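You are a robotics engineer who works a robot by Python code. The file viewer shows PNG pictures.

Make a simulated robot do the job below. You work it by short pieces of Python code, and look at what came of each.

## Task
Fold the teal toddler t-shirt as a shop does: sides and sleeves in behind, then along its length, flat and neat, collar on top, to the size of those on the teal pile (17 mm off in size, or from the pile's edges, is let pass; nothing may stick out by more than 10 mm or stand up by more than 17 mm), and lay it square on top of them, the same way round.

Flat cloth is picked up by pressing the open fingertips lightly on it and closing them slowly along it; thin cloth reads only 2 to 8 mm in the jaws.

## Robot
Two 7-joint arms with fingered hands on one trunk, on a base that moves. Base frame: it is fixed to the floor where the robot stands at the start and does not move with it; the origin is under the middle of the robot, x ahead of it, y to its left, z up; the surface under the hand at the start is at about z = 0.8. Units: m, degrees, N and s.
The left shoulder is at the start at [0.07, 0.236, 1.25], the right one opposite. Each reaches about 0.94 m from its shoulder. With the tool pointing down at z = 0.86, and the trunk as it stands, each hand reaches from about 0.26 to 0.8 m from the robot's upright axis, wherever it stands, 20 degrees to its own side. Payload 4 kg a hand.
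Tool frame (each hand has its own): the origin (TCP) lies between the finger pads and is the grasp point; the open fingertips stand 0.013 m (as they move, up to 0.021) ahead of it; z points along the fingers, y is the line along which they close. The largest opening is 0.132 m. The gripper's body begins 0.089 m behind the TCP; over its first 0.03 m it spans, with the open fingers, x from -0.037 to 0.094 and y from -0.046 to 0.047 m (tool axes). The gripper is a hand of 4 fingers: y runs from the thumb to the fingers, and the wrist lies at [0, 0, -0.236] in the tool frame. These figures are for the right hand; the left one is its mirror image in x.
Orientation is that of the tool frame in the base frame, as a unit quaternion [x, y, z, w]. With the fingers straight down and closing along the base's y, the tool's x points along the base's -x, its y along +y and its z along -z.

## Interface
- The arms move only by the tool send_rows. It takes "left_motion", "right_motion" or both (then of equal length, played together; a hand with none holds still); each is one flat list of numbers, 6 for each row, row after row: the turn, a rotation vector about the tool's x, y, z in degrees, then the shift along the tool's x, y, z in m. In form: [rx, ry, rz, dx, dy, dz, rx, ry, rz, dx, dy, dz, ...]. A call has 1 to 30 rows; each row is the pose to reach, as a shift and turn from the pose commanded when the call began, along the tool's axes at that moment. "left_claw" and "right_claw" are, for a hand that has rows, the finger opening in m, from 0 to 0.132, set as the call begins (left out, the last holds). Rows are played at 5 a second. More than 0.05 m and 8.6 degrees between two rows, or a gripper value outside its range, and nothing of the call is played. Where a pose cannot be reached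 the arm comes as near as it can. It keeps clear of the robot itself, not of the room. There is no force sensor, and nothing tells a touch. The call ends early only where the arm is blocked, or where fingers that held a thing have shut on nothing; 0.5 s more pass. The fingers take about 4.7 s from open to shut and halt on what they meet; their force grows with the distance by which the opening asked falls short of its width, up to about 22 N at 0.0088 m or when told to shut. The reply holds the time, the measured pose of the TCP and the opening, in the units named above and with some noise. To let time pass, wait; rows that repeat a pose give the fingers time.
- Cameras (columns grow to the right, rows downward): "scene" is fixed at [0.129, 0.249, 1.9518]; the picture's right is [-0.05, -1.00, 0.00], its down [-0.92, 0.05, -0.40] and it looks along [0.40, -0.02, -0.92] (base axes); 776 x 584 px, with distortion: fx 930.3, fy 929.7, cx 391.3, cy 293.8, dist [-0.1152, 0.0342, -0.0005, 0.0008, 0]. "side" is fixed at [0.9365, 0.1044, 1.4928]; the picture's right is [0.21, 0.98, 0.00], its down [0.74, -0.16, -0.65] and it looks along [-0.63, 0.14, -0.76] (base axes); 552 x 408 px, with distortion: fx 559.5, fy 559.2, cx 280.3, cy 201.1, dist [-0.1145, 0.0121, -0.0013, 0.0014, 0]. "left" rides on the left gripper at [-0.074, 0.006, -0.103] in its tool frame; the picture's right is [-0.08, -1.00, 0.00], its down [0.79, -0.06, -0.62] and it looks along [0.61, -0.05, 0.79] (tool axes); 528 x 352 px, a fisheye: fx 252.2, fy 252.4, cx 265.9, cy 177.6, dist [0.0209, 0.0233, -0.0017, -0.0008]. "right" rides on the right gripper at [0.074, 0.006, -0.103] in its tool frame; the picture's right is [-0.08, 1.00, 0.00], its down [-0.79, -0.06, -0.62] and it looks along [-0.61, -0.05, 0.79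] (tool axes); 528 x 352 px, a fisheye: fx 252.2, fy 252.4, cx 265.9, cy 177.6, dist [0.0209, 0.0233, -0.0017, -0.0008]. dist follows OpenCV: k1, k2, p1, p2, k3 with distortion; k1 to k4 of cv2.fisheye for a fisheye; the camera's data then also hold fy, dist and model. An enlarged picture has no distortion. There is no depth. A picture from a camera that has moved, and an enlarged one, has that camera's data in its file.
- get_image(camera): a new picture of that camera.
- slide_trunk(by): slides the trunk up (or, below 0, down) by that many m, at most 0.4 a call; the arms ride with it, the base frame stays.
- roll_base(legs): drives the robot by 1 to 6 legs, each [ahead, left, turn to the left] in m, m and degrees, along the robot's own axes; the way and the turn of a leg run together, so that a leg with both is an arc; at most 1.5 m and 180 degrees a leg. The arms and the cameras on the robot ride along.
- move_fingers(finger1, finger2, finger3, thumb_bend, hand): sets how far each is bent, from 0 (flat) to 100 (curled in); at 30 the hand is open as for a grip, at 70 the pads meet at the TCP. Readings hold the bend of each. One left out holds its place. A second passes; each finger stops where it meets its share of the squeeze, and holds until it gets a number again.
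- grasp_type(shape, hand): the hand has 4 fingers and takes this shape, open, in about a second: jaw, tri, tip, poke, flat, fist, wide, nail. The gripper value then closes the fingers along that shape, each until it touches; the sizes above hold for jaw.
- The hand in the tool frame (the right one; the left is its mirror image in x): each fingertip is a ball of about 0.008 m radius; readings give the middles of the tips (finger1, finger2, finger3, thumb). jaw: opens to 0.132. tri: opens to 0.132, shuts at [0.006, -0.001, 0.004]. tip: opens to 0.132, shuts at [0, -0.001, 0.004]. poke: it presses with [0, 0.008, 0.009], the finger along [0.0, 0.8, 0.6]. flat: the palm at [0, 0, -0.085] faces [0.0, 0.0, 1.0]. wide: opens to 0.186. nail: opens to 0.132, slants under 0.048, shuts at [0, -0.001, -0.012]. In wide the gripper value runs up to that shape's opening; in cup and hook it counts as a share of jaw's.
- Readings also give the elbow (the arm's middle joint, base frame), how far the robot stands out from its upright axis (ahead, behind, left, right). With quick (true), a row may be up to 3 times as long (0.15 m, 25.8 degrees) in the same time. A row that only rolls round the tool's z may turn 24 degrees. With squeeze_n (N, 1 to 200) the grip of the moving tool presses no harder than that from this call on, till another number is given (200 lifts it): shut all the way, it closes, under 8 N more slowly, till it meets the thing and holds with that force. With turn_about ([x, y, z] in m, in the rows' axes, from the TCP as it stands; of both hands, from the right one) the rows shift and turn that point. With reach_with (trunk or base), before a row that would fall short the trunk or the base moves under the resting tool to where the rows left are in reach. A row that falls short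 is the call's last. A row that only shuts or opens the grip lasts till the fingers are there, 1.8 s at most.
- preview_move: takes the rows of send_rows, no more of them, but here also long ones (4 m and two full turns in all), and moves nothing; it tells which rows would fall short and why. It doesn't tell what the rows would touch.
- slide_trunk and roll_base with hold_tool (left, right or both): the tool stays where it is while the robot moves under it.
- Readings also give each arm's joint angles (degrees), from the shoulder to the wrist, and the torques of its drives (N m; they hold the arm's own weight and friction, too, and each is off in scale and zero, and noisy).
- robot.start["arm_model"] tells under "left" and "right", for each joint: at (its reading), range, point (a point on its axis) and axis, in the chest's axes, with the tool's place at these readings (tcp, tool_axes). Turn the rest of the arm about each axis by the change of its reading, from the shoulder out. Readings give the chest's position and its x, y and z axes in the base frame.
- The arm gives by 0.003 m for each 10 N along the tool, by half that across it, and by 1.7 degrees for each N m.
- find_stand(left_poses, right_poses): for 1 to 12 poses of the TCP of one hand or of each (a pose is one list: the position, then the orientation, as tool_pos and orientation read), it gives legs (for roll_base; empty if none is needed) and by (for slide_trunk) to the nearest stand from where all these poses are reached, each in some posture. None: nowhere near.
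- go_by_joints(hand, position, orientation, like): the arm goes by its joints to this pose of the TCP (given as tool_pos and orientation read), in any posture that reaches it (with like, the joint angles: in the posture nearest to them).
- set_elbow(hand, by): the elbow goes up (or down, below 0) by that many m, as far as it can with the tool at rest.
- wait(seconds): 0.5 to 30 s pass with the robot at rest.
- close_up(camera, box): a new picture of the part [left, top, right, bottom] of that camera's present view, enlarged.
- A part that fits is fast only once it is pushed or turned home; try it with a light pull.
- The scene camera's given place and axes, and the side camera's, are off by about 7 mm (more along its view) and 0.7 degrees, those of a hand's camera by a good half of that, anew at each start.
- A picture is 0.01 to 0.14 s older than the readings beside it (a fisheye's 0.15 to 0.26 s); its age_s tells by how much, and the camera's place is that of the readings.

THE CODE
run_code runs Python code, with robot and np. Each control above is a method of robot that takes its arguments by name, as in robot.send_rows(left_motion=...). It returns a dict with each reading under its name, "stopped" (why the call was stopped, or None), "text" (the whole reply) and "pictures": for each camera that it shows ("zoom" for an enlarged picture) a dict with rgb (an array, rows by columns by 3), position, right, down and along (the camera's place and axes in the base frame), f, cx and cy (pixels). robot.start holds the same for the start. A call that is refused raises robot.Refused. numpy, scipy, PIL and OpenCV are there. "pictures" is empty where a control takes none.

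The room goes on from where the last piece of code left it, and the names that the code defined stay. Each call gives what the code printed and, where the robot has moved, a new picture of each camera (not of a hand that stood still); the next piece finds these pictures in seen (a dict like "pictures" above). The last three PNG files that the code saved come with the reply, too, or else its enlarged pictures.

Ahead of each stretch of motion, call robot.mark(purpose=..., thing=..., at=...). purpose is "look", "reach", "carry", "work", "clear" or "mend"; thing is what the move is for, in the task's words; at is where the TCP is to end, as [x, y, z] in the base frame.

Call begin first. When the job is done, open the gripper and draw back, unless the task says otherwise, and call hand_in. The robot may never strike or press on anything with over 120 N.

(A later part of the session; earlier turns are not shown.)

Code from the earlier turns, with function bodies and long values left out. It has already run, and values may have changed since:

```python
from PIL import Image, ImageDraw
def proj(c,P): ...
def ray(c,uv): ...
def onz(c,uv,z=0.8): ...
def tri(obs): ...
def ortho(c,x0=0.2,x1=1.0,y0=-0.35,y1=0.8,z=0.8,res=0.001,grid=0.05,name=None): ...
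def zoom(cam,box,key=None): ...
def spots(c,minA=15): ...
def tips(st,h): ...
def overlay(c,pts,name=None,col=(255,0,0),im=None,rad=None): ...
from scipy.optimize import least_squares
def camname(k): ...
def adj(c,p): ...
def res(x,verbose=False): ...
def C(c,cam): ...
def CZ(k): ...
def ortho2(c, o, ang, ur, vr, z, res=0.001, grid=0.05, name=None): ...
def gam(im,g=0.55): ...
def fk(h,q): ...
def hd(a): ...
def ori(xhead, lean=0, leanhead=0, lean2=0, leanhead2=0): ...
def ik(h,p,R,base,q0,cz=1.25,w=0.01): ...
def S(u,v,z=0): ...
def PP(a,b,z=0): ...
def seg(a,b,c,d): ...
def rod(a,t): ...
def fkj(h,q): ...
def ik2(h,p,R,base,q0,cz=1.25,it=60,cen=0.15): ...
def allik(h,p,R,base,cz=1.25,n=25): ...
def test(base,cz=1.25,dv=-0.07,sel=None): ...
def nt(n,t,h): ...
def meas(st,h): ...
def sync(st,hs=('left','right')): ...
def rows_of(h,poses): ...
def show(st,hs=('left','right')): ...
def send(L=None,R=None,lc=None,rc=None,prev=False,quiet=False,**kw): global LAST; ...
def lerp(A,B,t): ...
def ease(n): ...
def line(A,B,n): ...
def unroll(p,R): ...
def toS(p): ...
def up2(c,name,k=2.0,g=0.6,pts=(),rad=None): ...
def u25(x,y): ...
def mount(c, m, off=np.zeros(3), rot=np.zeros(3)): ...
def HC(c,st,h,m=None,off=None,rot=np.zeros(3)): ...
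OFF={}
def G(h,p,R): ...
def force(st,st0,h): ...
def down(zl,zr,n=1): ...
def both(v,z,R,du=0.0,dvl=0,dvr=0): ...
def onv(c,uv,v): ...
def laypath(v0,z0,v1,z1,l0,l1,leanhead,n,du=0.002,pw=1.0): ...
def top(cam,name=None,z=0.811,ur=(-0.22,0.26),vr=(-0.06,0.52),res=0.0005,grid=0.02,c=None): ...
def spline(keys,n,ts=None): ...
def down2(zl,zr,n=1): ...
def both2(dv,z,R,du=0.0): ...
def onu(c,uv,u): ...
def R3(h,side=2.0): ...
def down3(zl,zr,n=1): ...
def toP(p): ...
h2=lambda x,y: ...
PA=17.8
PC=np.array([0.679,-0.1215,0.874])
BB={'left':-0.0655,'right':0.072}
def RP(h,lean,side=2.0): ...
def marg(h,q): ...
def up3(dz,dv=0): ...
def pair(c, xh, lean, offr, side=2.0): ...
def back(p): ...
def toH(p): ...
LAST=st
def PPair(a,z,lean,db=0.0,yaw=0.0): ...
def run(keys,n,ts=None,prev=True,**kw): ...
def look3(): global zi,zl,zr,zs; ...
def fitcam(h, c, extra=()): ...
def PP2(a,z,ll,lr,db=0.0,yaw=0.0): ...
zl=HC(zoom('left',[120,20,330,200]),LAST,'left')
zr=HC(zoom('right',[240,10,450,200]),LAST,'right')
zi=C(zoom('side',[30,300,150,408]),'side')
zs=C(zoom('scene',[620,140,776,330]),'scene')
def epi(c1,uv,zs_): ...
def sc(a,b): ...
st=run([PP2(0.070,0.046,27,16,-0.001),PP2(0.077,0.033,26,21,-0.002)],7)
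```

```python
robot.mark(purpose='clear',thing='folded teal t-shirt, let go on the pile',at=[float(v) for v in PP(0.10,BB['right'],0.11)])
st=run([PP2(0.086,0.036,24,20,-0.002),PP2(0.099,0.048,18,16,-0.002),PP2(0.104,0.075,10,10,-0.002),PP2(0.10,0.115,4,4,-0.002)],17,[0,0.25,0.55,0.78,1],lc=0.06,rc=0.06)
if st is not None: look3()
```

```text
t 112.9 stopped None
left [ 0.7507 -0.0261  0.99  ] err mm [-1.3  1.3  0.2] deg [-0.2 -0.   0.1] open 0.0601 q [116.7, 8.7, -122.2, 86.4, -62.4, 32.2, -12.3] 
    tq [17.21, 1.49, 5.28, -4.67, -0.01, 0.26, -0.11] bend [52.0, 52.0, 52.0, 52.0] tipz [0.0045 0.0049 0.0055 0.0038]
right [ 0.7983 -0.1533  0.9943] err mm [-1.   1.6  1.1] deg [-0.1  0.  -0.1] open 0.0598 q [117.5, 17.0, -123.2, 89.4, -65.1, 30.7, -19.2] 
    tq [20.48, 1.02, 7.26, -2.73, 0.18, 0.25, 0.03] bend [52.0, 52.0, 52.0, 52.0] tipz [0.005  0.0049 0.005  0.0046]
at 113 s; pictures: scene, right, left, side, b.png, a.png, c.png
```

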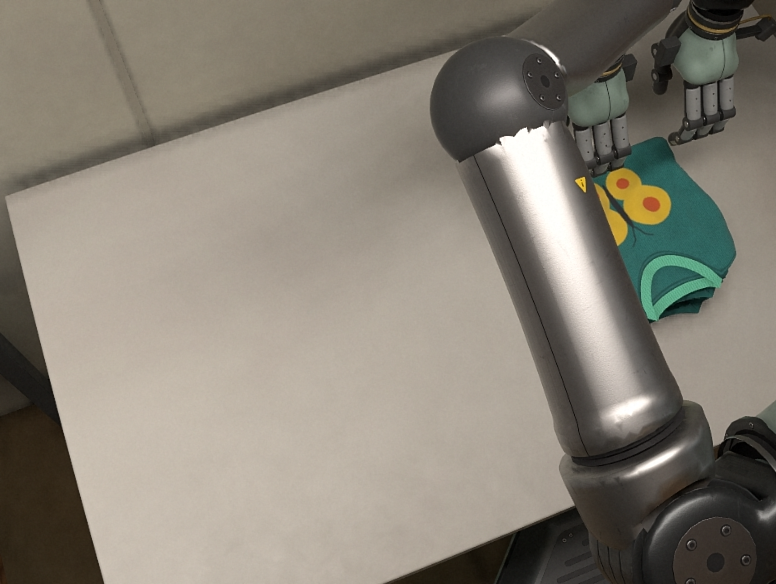

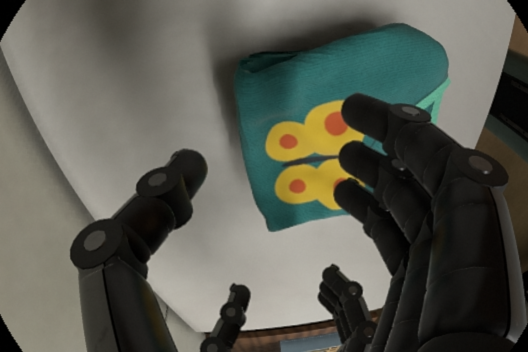

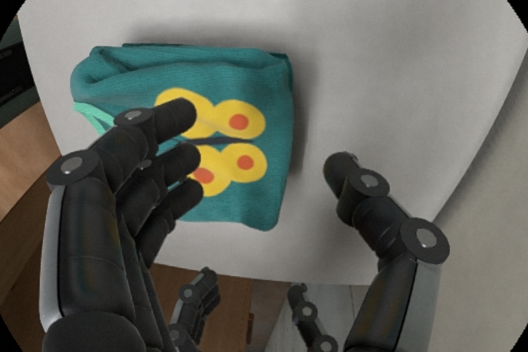

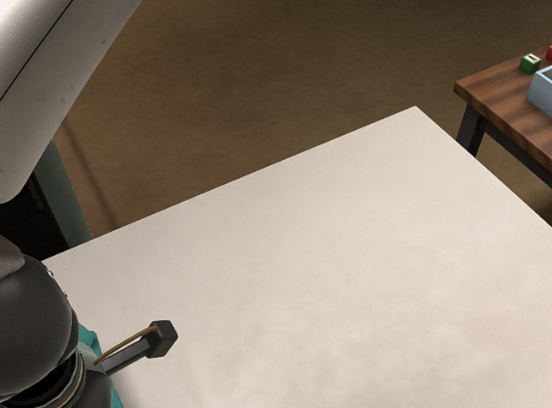

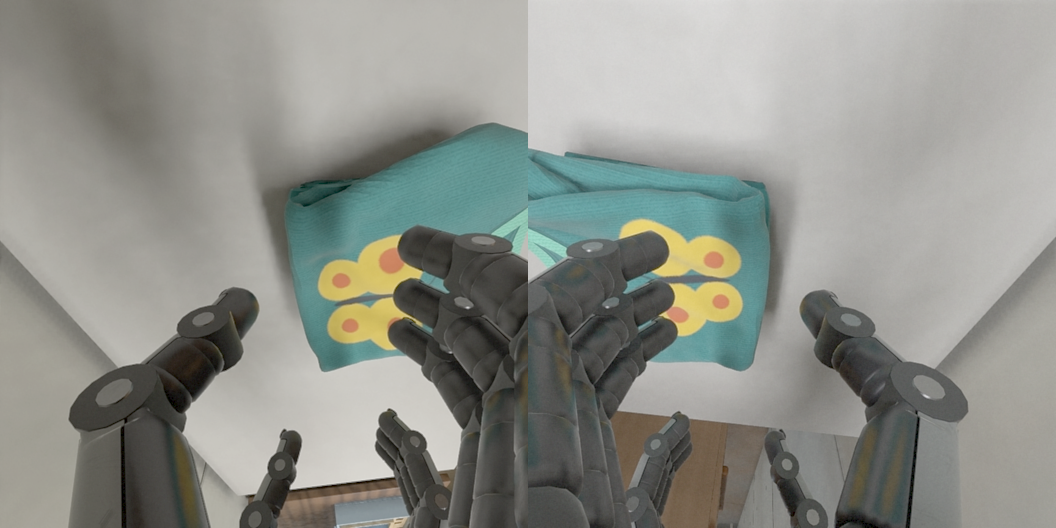

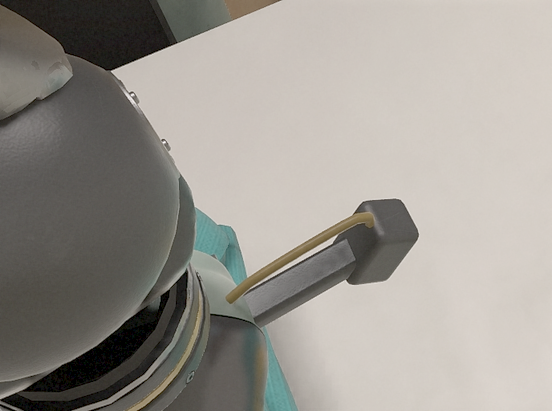

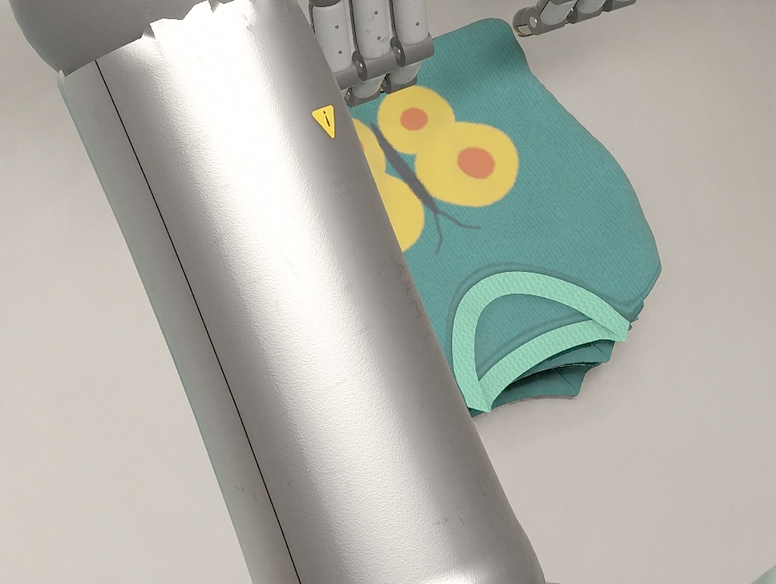

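```python
zr=HC(zoom('right',[220,10,470,250]),LAST,'right');zl=HC(zoom('left',[55,20,310,245]),LAST,'left');zs=C(zoom('scene',[580,120,776,340]),'scene')
V4=dict(zr=zr,zl=zl,zs=zs)
up2(zr,'a.png',2);up2(zl,'b.png',2)
ortho2(zs,PC,PA,(-0.15,0.15),(-0.15,0.15),0.895,res=0.0004,grid=0.02,name='c.png')
for nm,c in V4.items(): print(nm,[(uv,a) for uv,a,_ in spots(c,60)])
```

```text
zr [(array([184.7, 298.1]), 980), (array([111.6, 326.3]), 436), (array([187.3, 386. ]), 89), (array([124.8, 392.4]), 376)]
zl [(array([415.1, 288.5]), 518), (array([425.1, 348.6]), 376), (array([363. , 367.4]), 504)]
zs [(array([331.3, 172.4]), 747), (array([407.7, 225.9]), 1375)]
at 113 s; pictures: a.png, b.png, c.png
```

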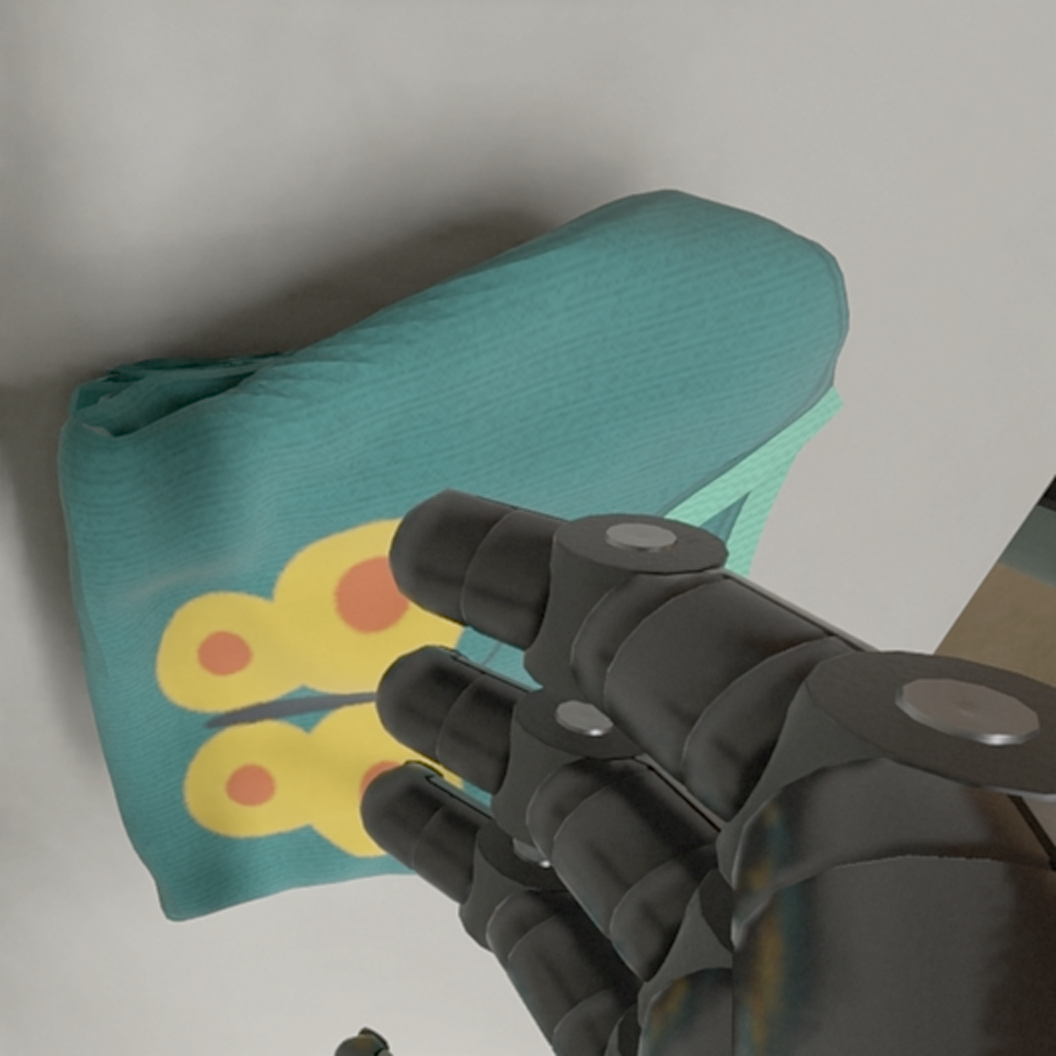

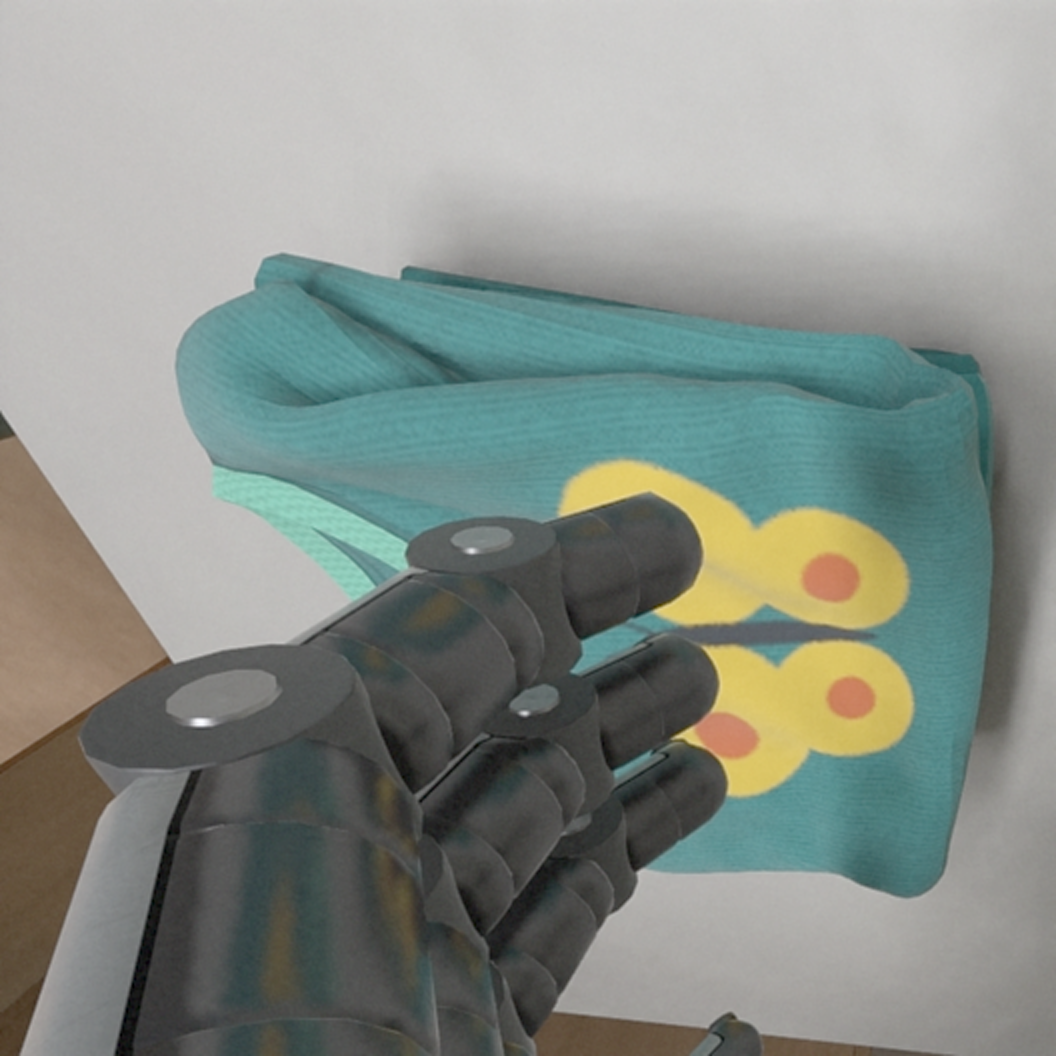

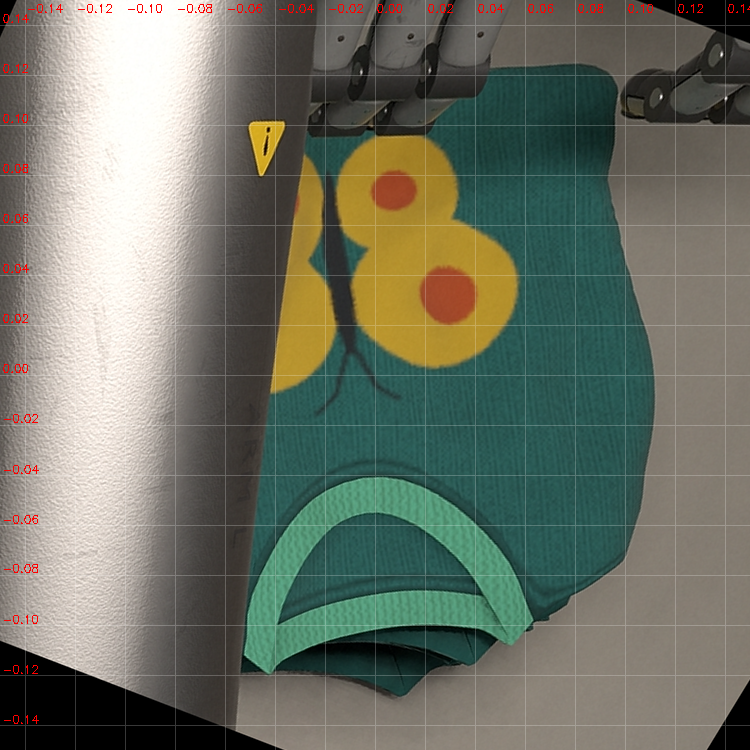

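```python
SG={'left':-1,'right':1}
def RF(h,lean=0,yaw=0): # fingers' backs toward the pile; lean>0 tips the wrist toward the pile
    return ori((PA if h=='left' else PA-180)+yaw,lean,PA+SG[h]*90)
def F(h,a,b,z,lean=0,yaw=0,tip=np.array([0,0.074,0.005])):
    R=RF(h,lean,yaw);return G(h,PP(a,b,z)-R.apply(tip),R)   # a,b,z: middle of the middle fingertip
keys=[(G('left',PP(0.06,-0.13,0.125),ori(PA-90+30)),G('right',PP(0.06,0.135,0.125),ori(PA-90-30))),
      (G('left',PP(-0.01,-0.215,0.10),ori(PA-90+72)),G('right',PP(-0.01,0.22,0.10),ori(PA-90-72))),
      (F('left',-0.04,-0.17,0.045),F('right',-0.04,0.17,0.045))]
robot.mark(purpose='reach',thing='folded teal t-shirt, its two side edges, to square them',at=[float(v) for v in keys[-1][1][0]])
st=run(keys,20,lc=0.132,rc=0.132)
if st is not None:
    zs=C(zoom('scene',[520,120,776,350]),'scene');zi=C(zoom('side',[0,290,160,408]),'side')
    ortho2(zs,PC,PA,(-0.15,0.15),(-0.15,0.15),0.895,res=0.0004,grid=0.02,name='c.png');Image.fromarray(gam(zi['rgb'])).save('a.png')
```

```text
t 117.3 stopped None
left [0.5631 0.099  0.9253] err mm [-1.5  0.9  0.5] deg [0.  0.  0.3] open 0.1318 q [112.6, 44.9, -120.3, 128.2, -69.4, 3.9, 80.3] 
    tq [12.4, -2.32, 5.6, -1.12, 0.23, 0.04, -0.12] bend [30.0, 30.0, 29.0, 30.0] tipz [0.0056 0.0049 0.0062 0.0025]
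right [ 0.7187 -0.3615  0.9285] err mm [-0.6  2.1  0.3] deg [ 0.3 -0.2 -0.2] open 0.1321 q [116.1, 55.1, -124.3, 126.5, -71.1, 4.1, 67.8] 
    tq [13.92, -2.16, 7.49, 0.37, 0.3, 0.06, 0.04] bend [30.0, 30.0, 29.0, 30.0] tipz [0.0062 0.0045 0.0064 0.004 ]
at 117 s; pictures: scene, right, left, side, c.png, a.png
```

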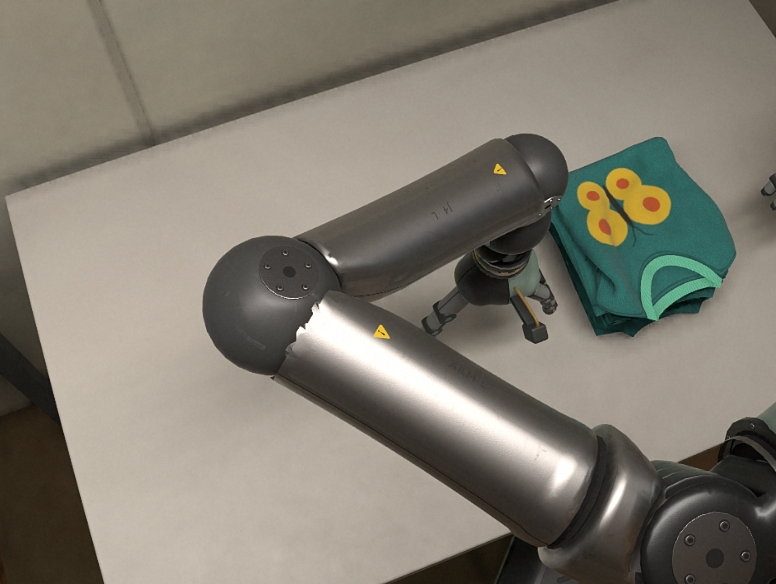

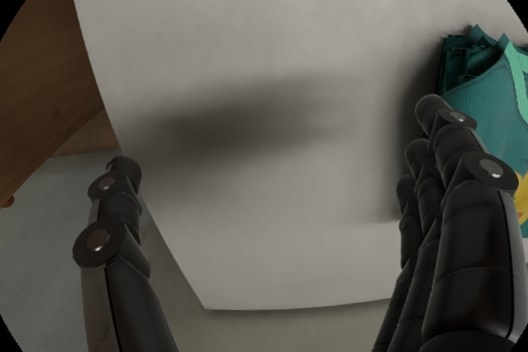

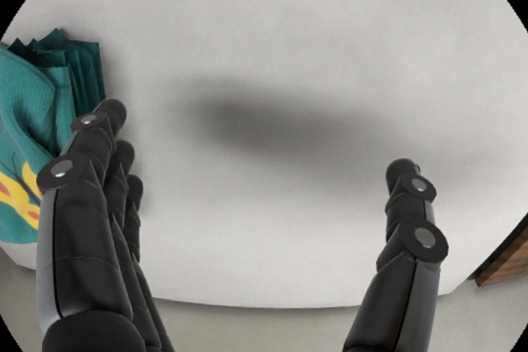

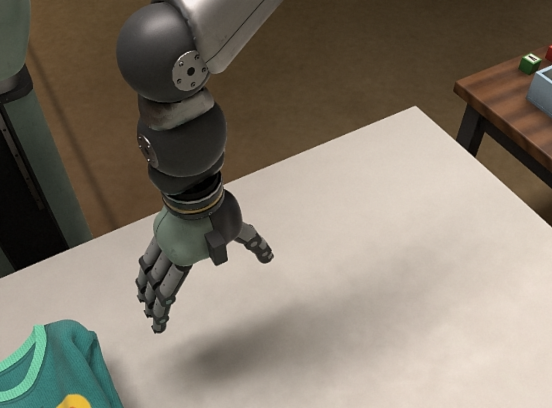

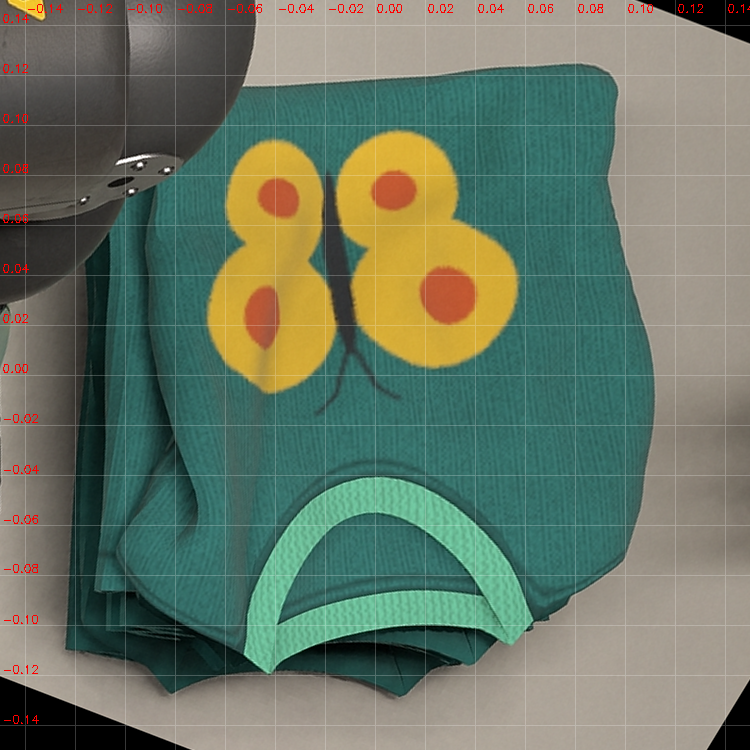

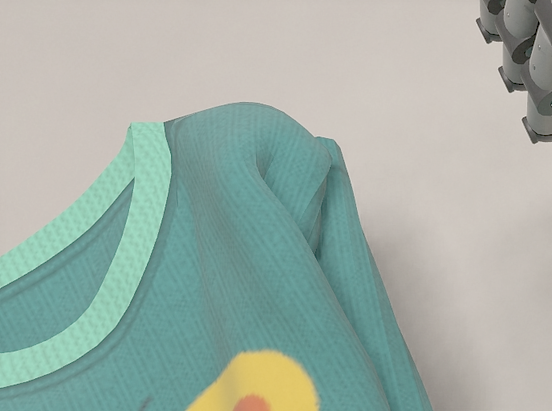

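```python
zr=HC(zoom('right',[410,10,528,150]),LAST,'right');zl=HC(zoom('left',[0,15,130,200]),LAST,'left');zs=C(zoom('scene',[540,120,776,350]),'scene')
V5=dict(zr=zr,zl=zl,zs=zs,zi=zi)
up2(zr,'a.png',1.8,g=0.55);up2(zl,'b.png',1.8,g=0.55);up2(zs,'c.png',1.6,g=0.6)
for nm,c in V5.items(): print(nm,[(uv,a) for uv,a,_ in spots(c,60)])
```

```text
zr []
zl [(array([129.8, 510.1]), 252)]
zs [(array([350.5, 164.9]), 666), (array([275.6, 196.2]), 611), (array([423.7, 216.1]), 1239), (array([305. , 273.6]), 834)]
zi [(array([251.9, 403.9]), 425)]
at 117 s; pictures: a.png, b.png, c.png
```

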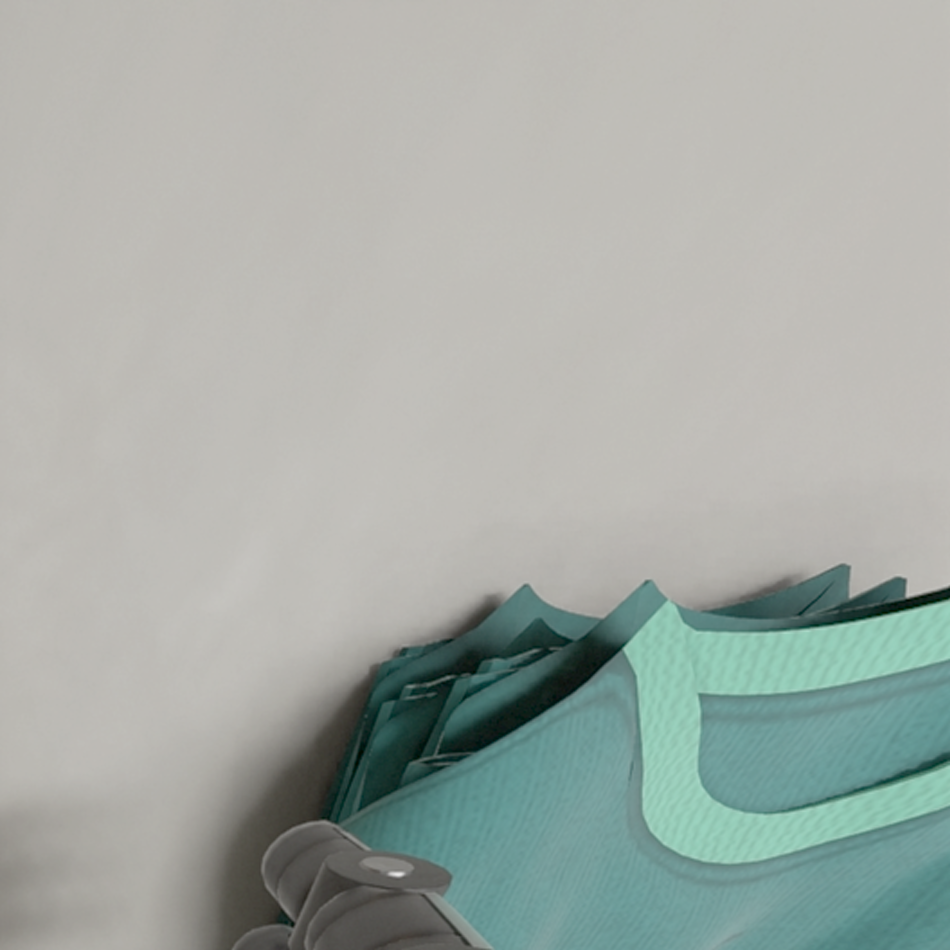

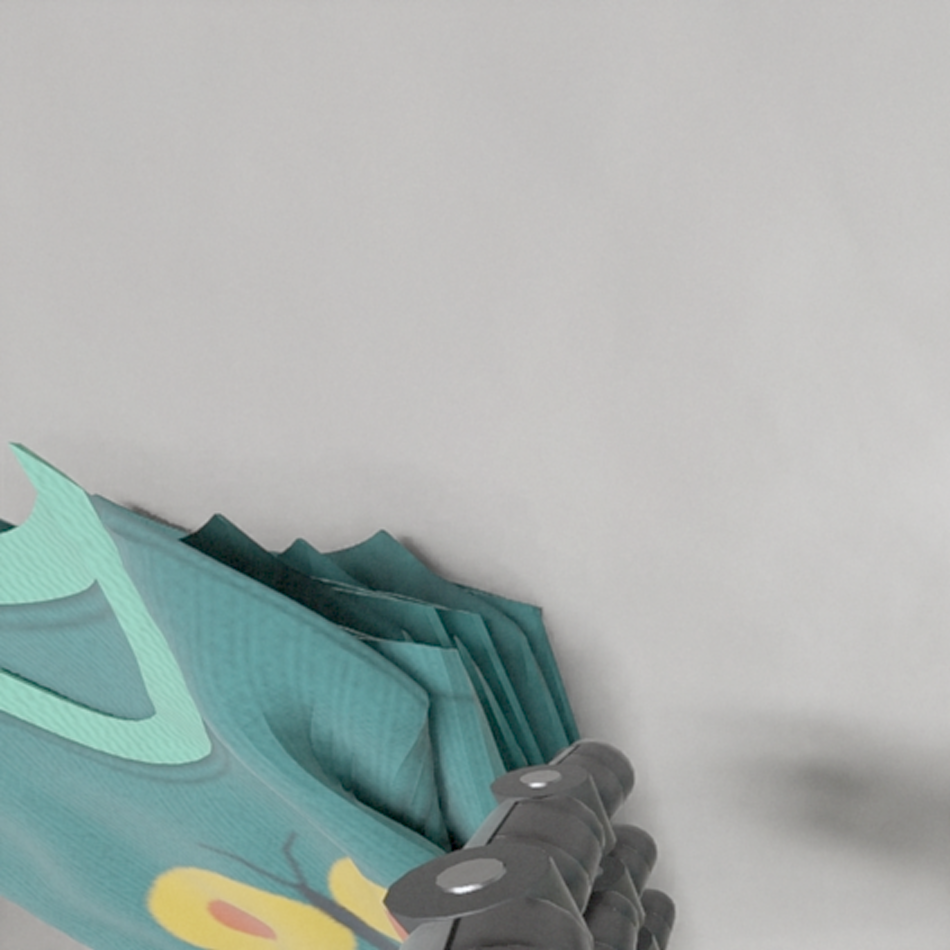

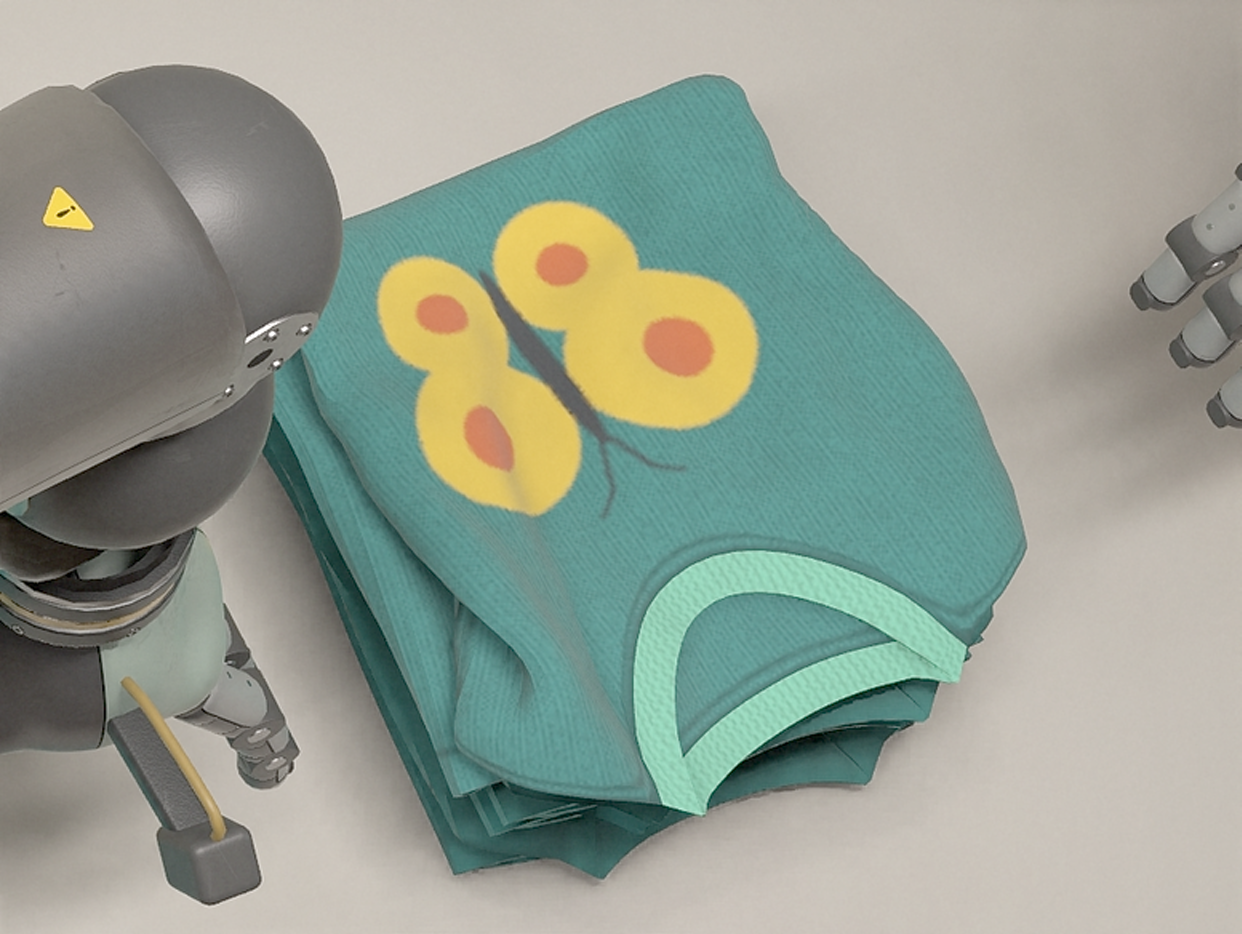

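```python
def k_(k): return lambda x,y:((x+.5)/k-.5,(y+.5)/k-.5)
q16,q18,q2=k_(1.6),k_(1.8),k_(2)
CAM={'s':V5['zs'],'i':V5['zi'],'r':V5['zr'],'l':V5['zl'],'r4':V4['zr'],'l4':V4['zl'],'sF':CZ('sc_pileF'),'i0':CZ('si_pile'),'r0':CZ('r_pile3')}
OB={'tipL':[('s',q16(703,814)),('i',(130,124)),('l',q18(12,443)),('l4',q2(213,497))],
'tipR':[('s',q16(960,680)),('r',q18(670,600)),('r4',q2(841,405))],
'crossL':[('s',q16(683,757)),('i',(135,177)),('l',q18(97,580)),('l4',q2(315,528))],
'crossR':[('s',q16(903,641)),('r',q18(696,692)),('r4',q2(750,491))],
'hemL':[('s',q16(453,796)),('i',(335,140)),('l',q18(457,650)),('l4',q2(280,254))],
'shL':[('s',q16(457,750)),('l',q18(428,697))],
'FL':[('s',(350.5,164.9)),('r4',(111.6,326.3)),('l4',(425.1,348.6))],
'NL':[('s',(275.6,196.2)),('r4',(124.8,392.4)),('l4',(415.1,288.5))],
'FU':[('s',(423.7,216.1)),('l',(129.8,510.1)),('l4',(363,367.4))],
'shR':[('s',q16(1026,545)),('r4',q2(835,258))],
'P bot hemL':[('s',q16(453,875)),('l',q18(541,608)),('l4',q2(403,268)),('i0',(379,196)),('r0',q2(727,183))],
'P bot tipL':[('s',q16(603,878)),('l',q18(383,531)),('r',q18(848,565)),('r0',q2(543,178))],
'P bot tipR':[('s',q16(870,784)),('r',q18(526,584)),('r0',q2(243,313))],
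'P top tipR':[('sF',(586,437)),('r',q18(649,580)),('r0',q2(148,390))],
'P top tipL':[('sF',(396,510)),('l',q18(218,515)),('r0',q2(465,238)),('i0',(191,154))]}
def miniBA(CAM,OB,free,vb=True):
    ns=list(OB);X0=np.concatenate([tri([(CAM[k],uv) for k,uv in OB[n]])[0] for n in ns])
    def f(x,v=False):
        cc=dict(CAM)
        for i,k in enumerate(free): cc[k]=adj(CAM[k],x[6*i:6*i+6])
        X=x[6*len(free):].reshape(-1,3);out=[]
        for n,P in zip(ns,X):
            es=[(proj(cc[k],P)-uv)/cc[k]['f']*np.linalg.norm(P-cc[k]['position']) for k,uv in OB[n]];out+=list(np.concatenate(es)/0.0008)
            if v: print('%-12s'%n,np.round(toP(P)*1000,1),' res',[(k,round(float(np.linalg.norm(e))*1000,1)) for (k,_),e in zip(OB[n],es)])
        for i in range(len(free)): out+=list(x[6*i:6*i+3]/0.003)+list(x[6*i+3:6*i+6]/np.radians(0.6))
        return (cc,dict(zip(ns,X))) if v else np.array(out)
    so=least_squares(f,np.r_[np.zeros(6*len(free)),X0],x_scale=0.001,loss='soft_l1')
    for i,k in enumerate(free): print(k,'shift',np.round(toP(PC+so.x[6*i:6*i+3])*1000,1),np.round(np.degrees(so.x[6*i+3:6*i+6]),2))
    return f(so.x,True)
CC,XX=miniBA(CAM,OB,['r','l','r4','l4','r0'])
```

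```text
r shift [2.6 2.2 0.7] [-0.23  0.11  0.82]
l shift [-2.8  0.5 -1.8] [0.01 0.06 0.5 ]
r4 shift [1.5 0.3 1.1] [ 0.02  0.12 -0.02]
l4 shift [-2.5  0.8  0.9] [ 0.23 -0.57 -0.2 ]
r0 shift [ 1.3 -0.9 -0.8] [0.12 0.07 0.09]
tipL         [-116.7  -38.9   12. ]  res [('s', 0.6), ('i', 1.6), ('l', 0.1), ('l4', 1.4)]
tipR         [-102.    66.8    0.4]  res [('s', 0.3), ('r', 0.1), ('r4', 0.4)]
crossL       [-91.1 -32.5  12.6]  res [('s', 6.6), ('i', 3.2), ('l', 0.4), ('l4', 2.8)]
crossR       [-82.3  47.5   3.3]  res [('s', 7.6), ('r', 0.6), ('r4', 2.6)]
hemL         [ -79.2 -102.6   -4.5]  res [('s', 1.1), ('i', 2.2), ('l', 0.4), ('l4', 0.5)]
shL          [-68.4 -99.7   9.8]  res [('s', 0.3), ('l', 0.2)]
FL           [78.7 12.8 10.1]  res [('s', 0.2), ('r4', 0.2), ('l4', 0.1)]
NL           [ 71.9 -37.6  18.7]  res [('s', 0.2), ('r4', 0.4), ('l4', 0.3)]
FU           [34.  32.9 14.2]  res [('s', 1.0), ('l', 0.4), ('l4', 0.0)]
shR          [-71.  105.8  12. ]  res [('s', 1.5), ('r4', 0.4)]
P bot hemL   [-85.7 -91.9 -64.6]  res [('s', 0.2), ('l', 1.5), ('l4', 0.9), ('i0', 0.8), ('r0', 0.4)]
P bot tipL   [-106.   -49.2  -57. ]  res [('s', 0.5), ('l', 0.1), ('r', 0.3), ('r0', 0.5)]
P bot tipR   [-107.9   50.3  -56.8]  res [('s', 0.6), ('r', 0.0), ('r0', 0.4)]
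P top tipR   [-106.2   58.1  -14.7]  res [('sF', 0.3), ('r', 0.1), ('r0', 0.2)]
P top tipL   [-106.8  -42.4  -15. ]  res [('sF', 1.4), ('l', 0.4), ('r0', 0.6), ('i0', 2.0)]
at 117 s; pictures: none, as the robot has not moved
```

```python
def truetips(h,c0,c1,st):
    R=np.stack([c1[k] for k in('right','down','along')],1)@np.stack([c0[k] for k in('right','down','along')],1).T
    t=tips(st,h)+OFF[h];return t,(t-c0['position'])@R.T+c1['position']
for h,k in(('left','l'),('right','r')):
    t0_,t1_=truetips(h,CAM[k],CC[k],LAST);print(h);print(np.round(np.array([toP(p) for p in t0_])*1000,1));print(np.round(np.array([toP(p) for p in t1_])*1000,1))
TT=np.vstack([tips(LAST,h)+OFF[h] for h in('left','right')])
z1=C(zoom('scene',[700,150,776,230]),'scene');z2=C(zoom('scene',[510,270,590,330]),'scene');z3=C(zoom('side',[115,260,195,345]),'side')
Image.fromarray(np.hstack([up2(z1,None,0.7,pts=TT,rad=0.008),up2(z2,None,0.7,pts=TT,rad=0.008)])).save('a.png');up2(z3,'b.png',1,pts=TT,rad=0.008)
```

```text
left
[[ -63.9 -170.9   44.9]
 [ -40.8 -171.2   45.6]
 [ -18.  -171.5   44.3]
 [ -41.7 -321.2   48. ]]
[[ -66.2 -170.9   43. ]
 [ -43.  -171.4   43.7]
 [ -20.2 -171.9   42.4]
 [ -45.3 -321.4   46.2]]
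right
[[-62.4 168.6  44.2]
 [-39.1 166.8  46.1]
 [-16.7 167.3  44.3]
 [-39.8 317.5  46.1]]
[[-61.1 170.4  44.6]
 [-37.8 168.3  46.3]
 [-15.4 168.5  44.4]
 [-36.4 319.   46.8]]
at 117 s; pictures: a.png, b.png
```

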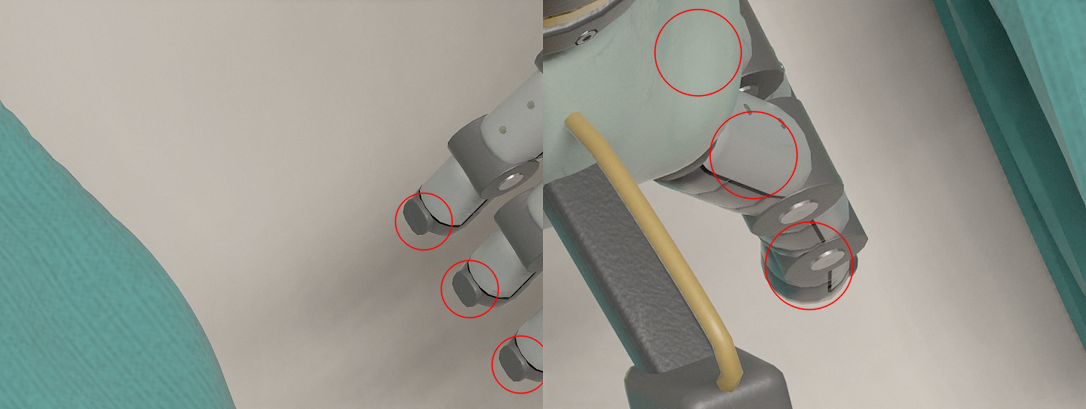

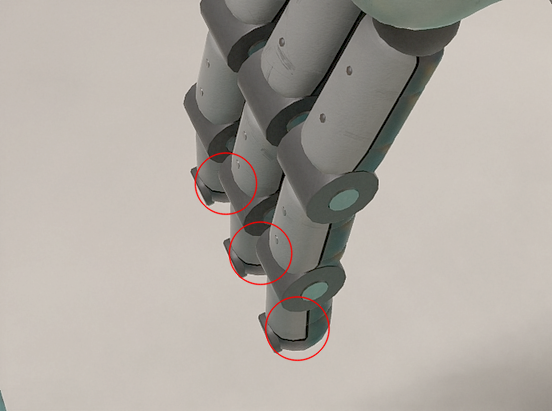

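```python
keys=[(F('left',-0.05,-0.140,0.008),F('right',-0.033,0.150,0.016)),
      (F('left',-0.053,-0.115,-0.003),F('right',-0.031,0.128,0.007)),
      (F('left',-0.053,-0.097,-0.003),F('right',-0.031,0.110,0.007)),
      (F('left',-0.053,-0.097,-0.003),F('right',-0.031,0.090,0.007))]
robot.mark(purpose='work',thing='folded teal t-shirt, square its side edges on the pile',at=[float(v) for v in keys[-1][1][0]])
st=run(keys,24,[0,0.22,0.42,0.72,1])
def look4():
    global zr,zl,zi,zs
    zs=C(zoom('scene',[540,120,776,350]),'scene');zi=C(zoom('side',[0,290,160,408]),'side');zr=HC(zoom('right',[350,20,528,260]),LAST,'right');zl=HC(zoom('left',[0,20,180,260]),LAST,'left')
    ortho2(zs,PC,PA,(-0.15,0.15),(-0.15,0.15),0.886,res=0.0004,grid=0.02,name='c.png');Image.fromarray(gam(zi['rgb'])).save('a.png');Image.fromarray(np.hstack([gam(zr['rgb']),gam(zl['rgb'])])).save('b.png')
if st is not None: look4()
```

```text
t 122.4 stopped None
left [0.5725 0.0257 0.8773] err mm [-2.1  1.1  0.5] deg [-0.   0.1  0.3] open 0.1318 q [103.9, 31.5, -118.9, 125.3, -65.7, -2.4, 90.8] 
    tq [13.2, -0.87, 5.73, -0.37, 0.21, 0.04, -0.06] bend [30.0, 30.0, 29.0, 30.0] tipz [0.0056 0.0049 0.0062 0.0025]
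right [ 0.7022 -0.2831  0.8911] err mm [-1.2  1.6  0.9] deg [ 0.2  0.  -0.1] open 0.1321 q [107.7, 40.6, -121.6, 122.9, -66.0, 0.7, 78.8] 
    tq [15.58, -0.6, 7.47, 0.86, 0.39, 0.06, 0.06] bend [30.0, 30.0, 29.0, 30.0] tipz [0.0062 0.0045 0.0064 0.004 ]
at 122 s; pictures: scene, right, left, side, c.png, a.png, b.png
```

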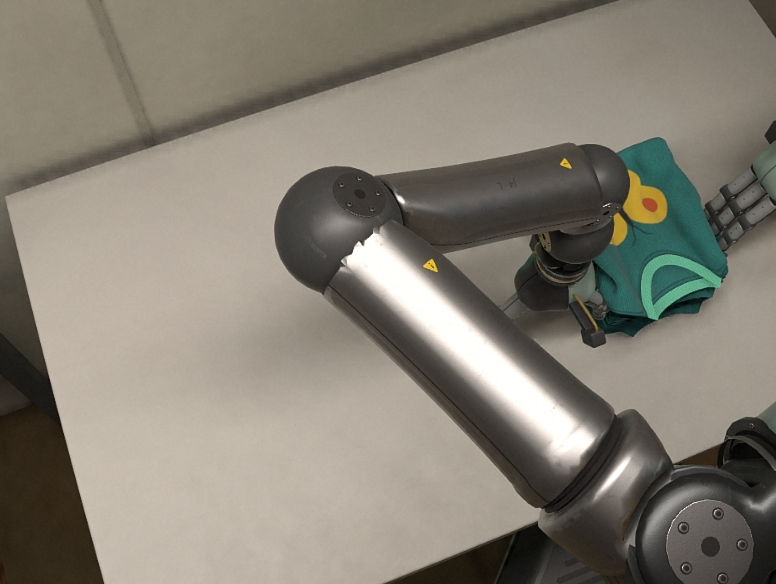

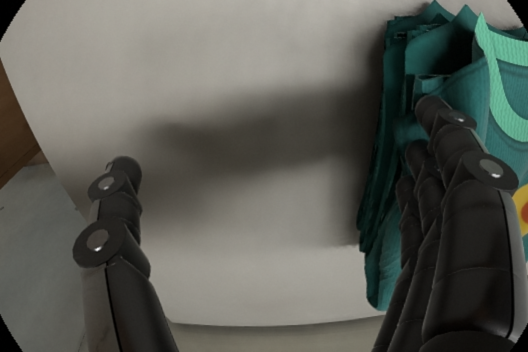

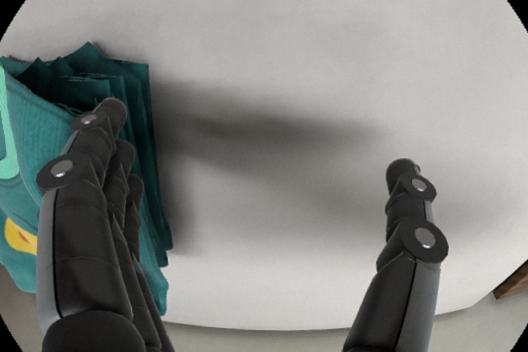

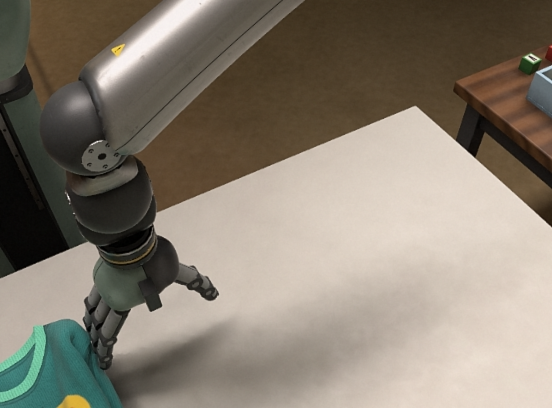

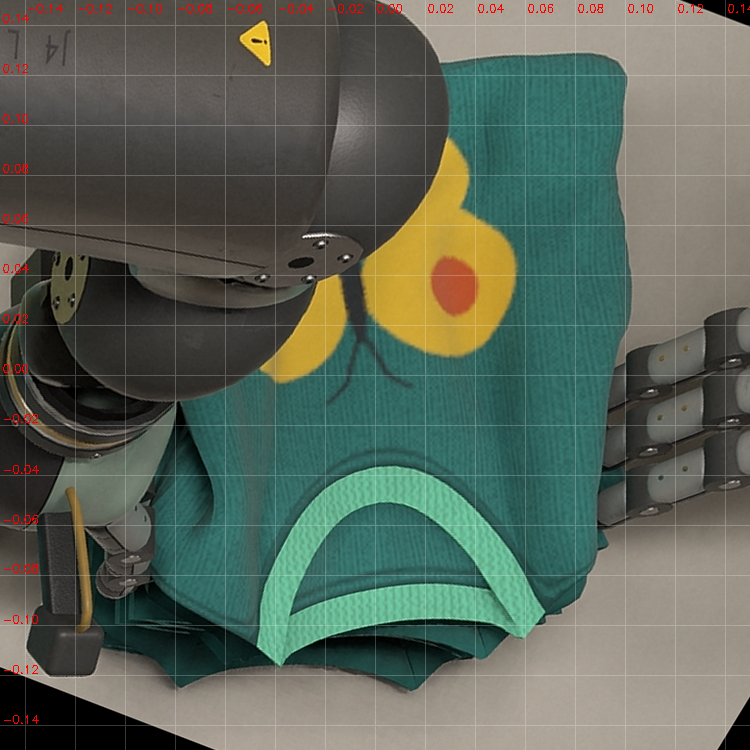

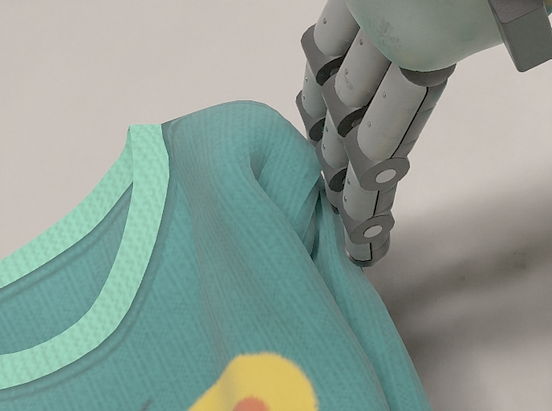

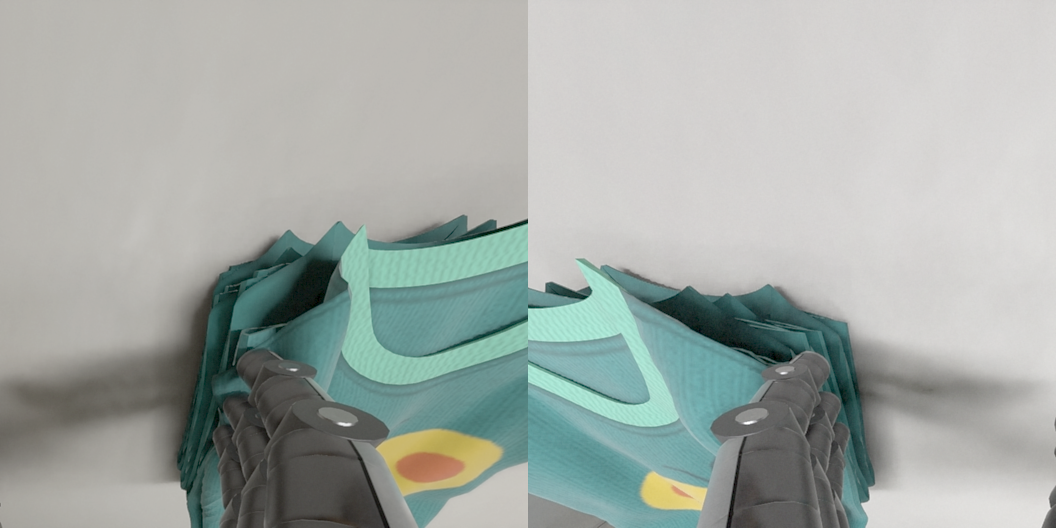

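```python
a=zoom('right',[375,50,485,200]);b=zoom('left',[50,50,170,200]);c=zoom('scene',[670,170,776,290])
Image.fromarray(np.hstack([up2(a,None,1.3,g=0.5),up2(b,None,1.3,g=0.5)])).save('a.png');up2(c,'b.png',1.2,g=0.55)
```

```text
at 122 s; pictures: a.png, b.png
```

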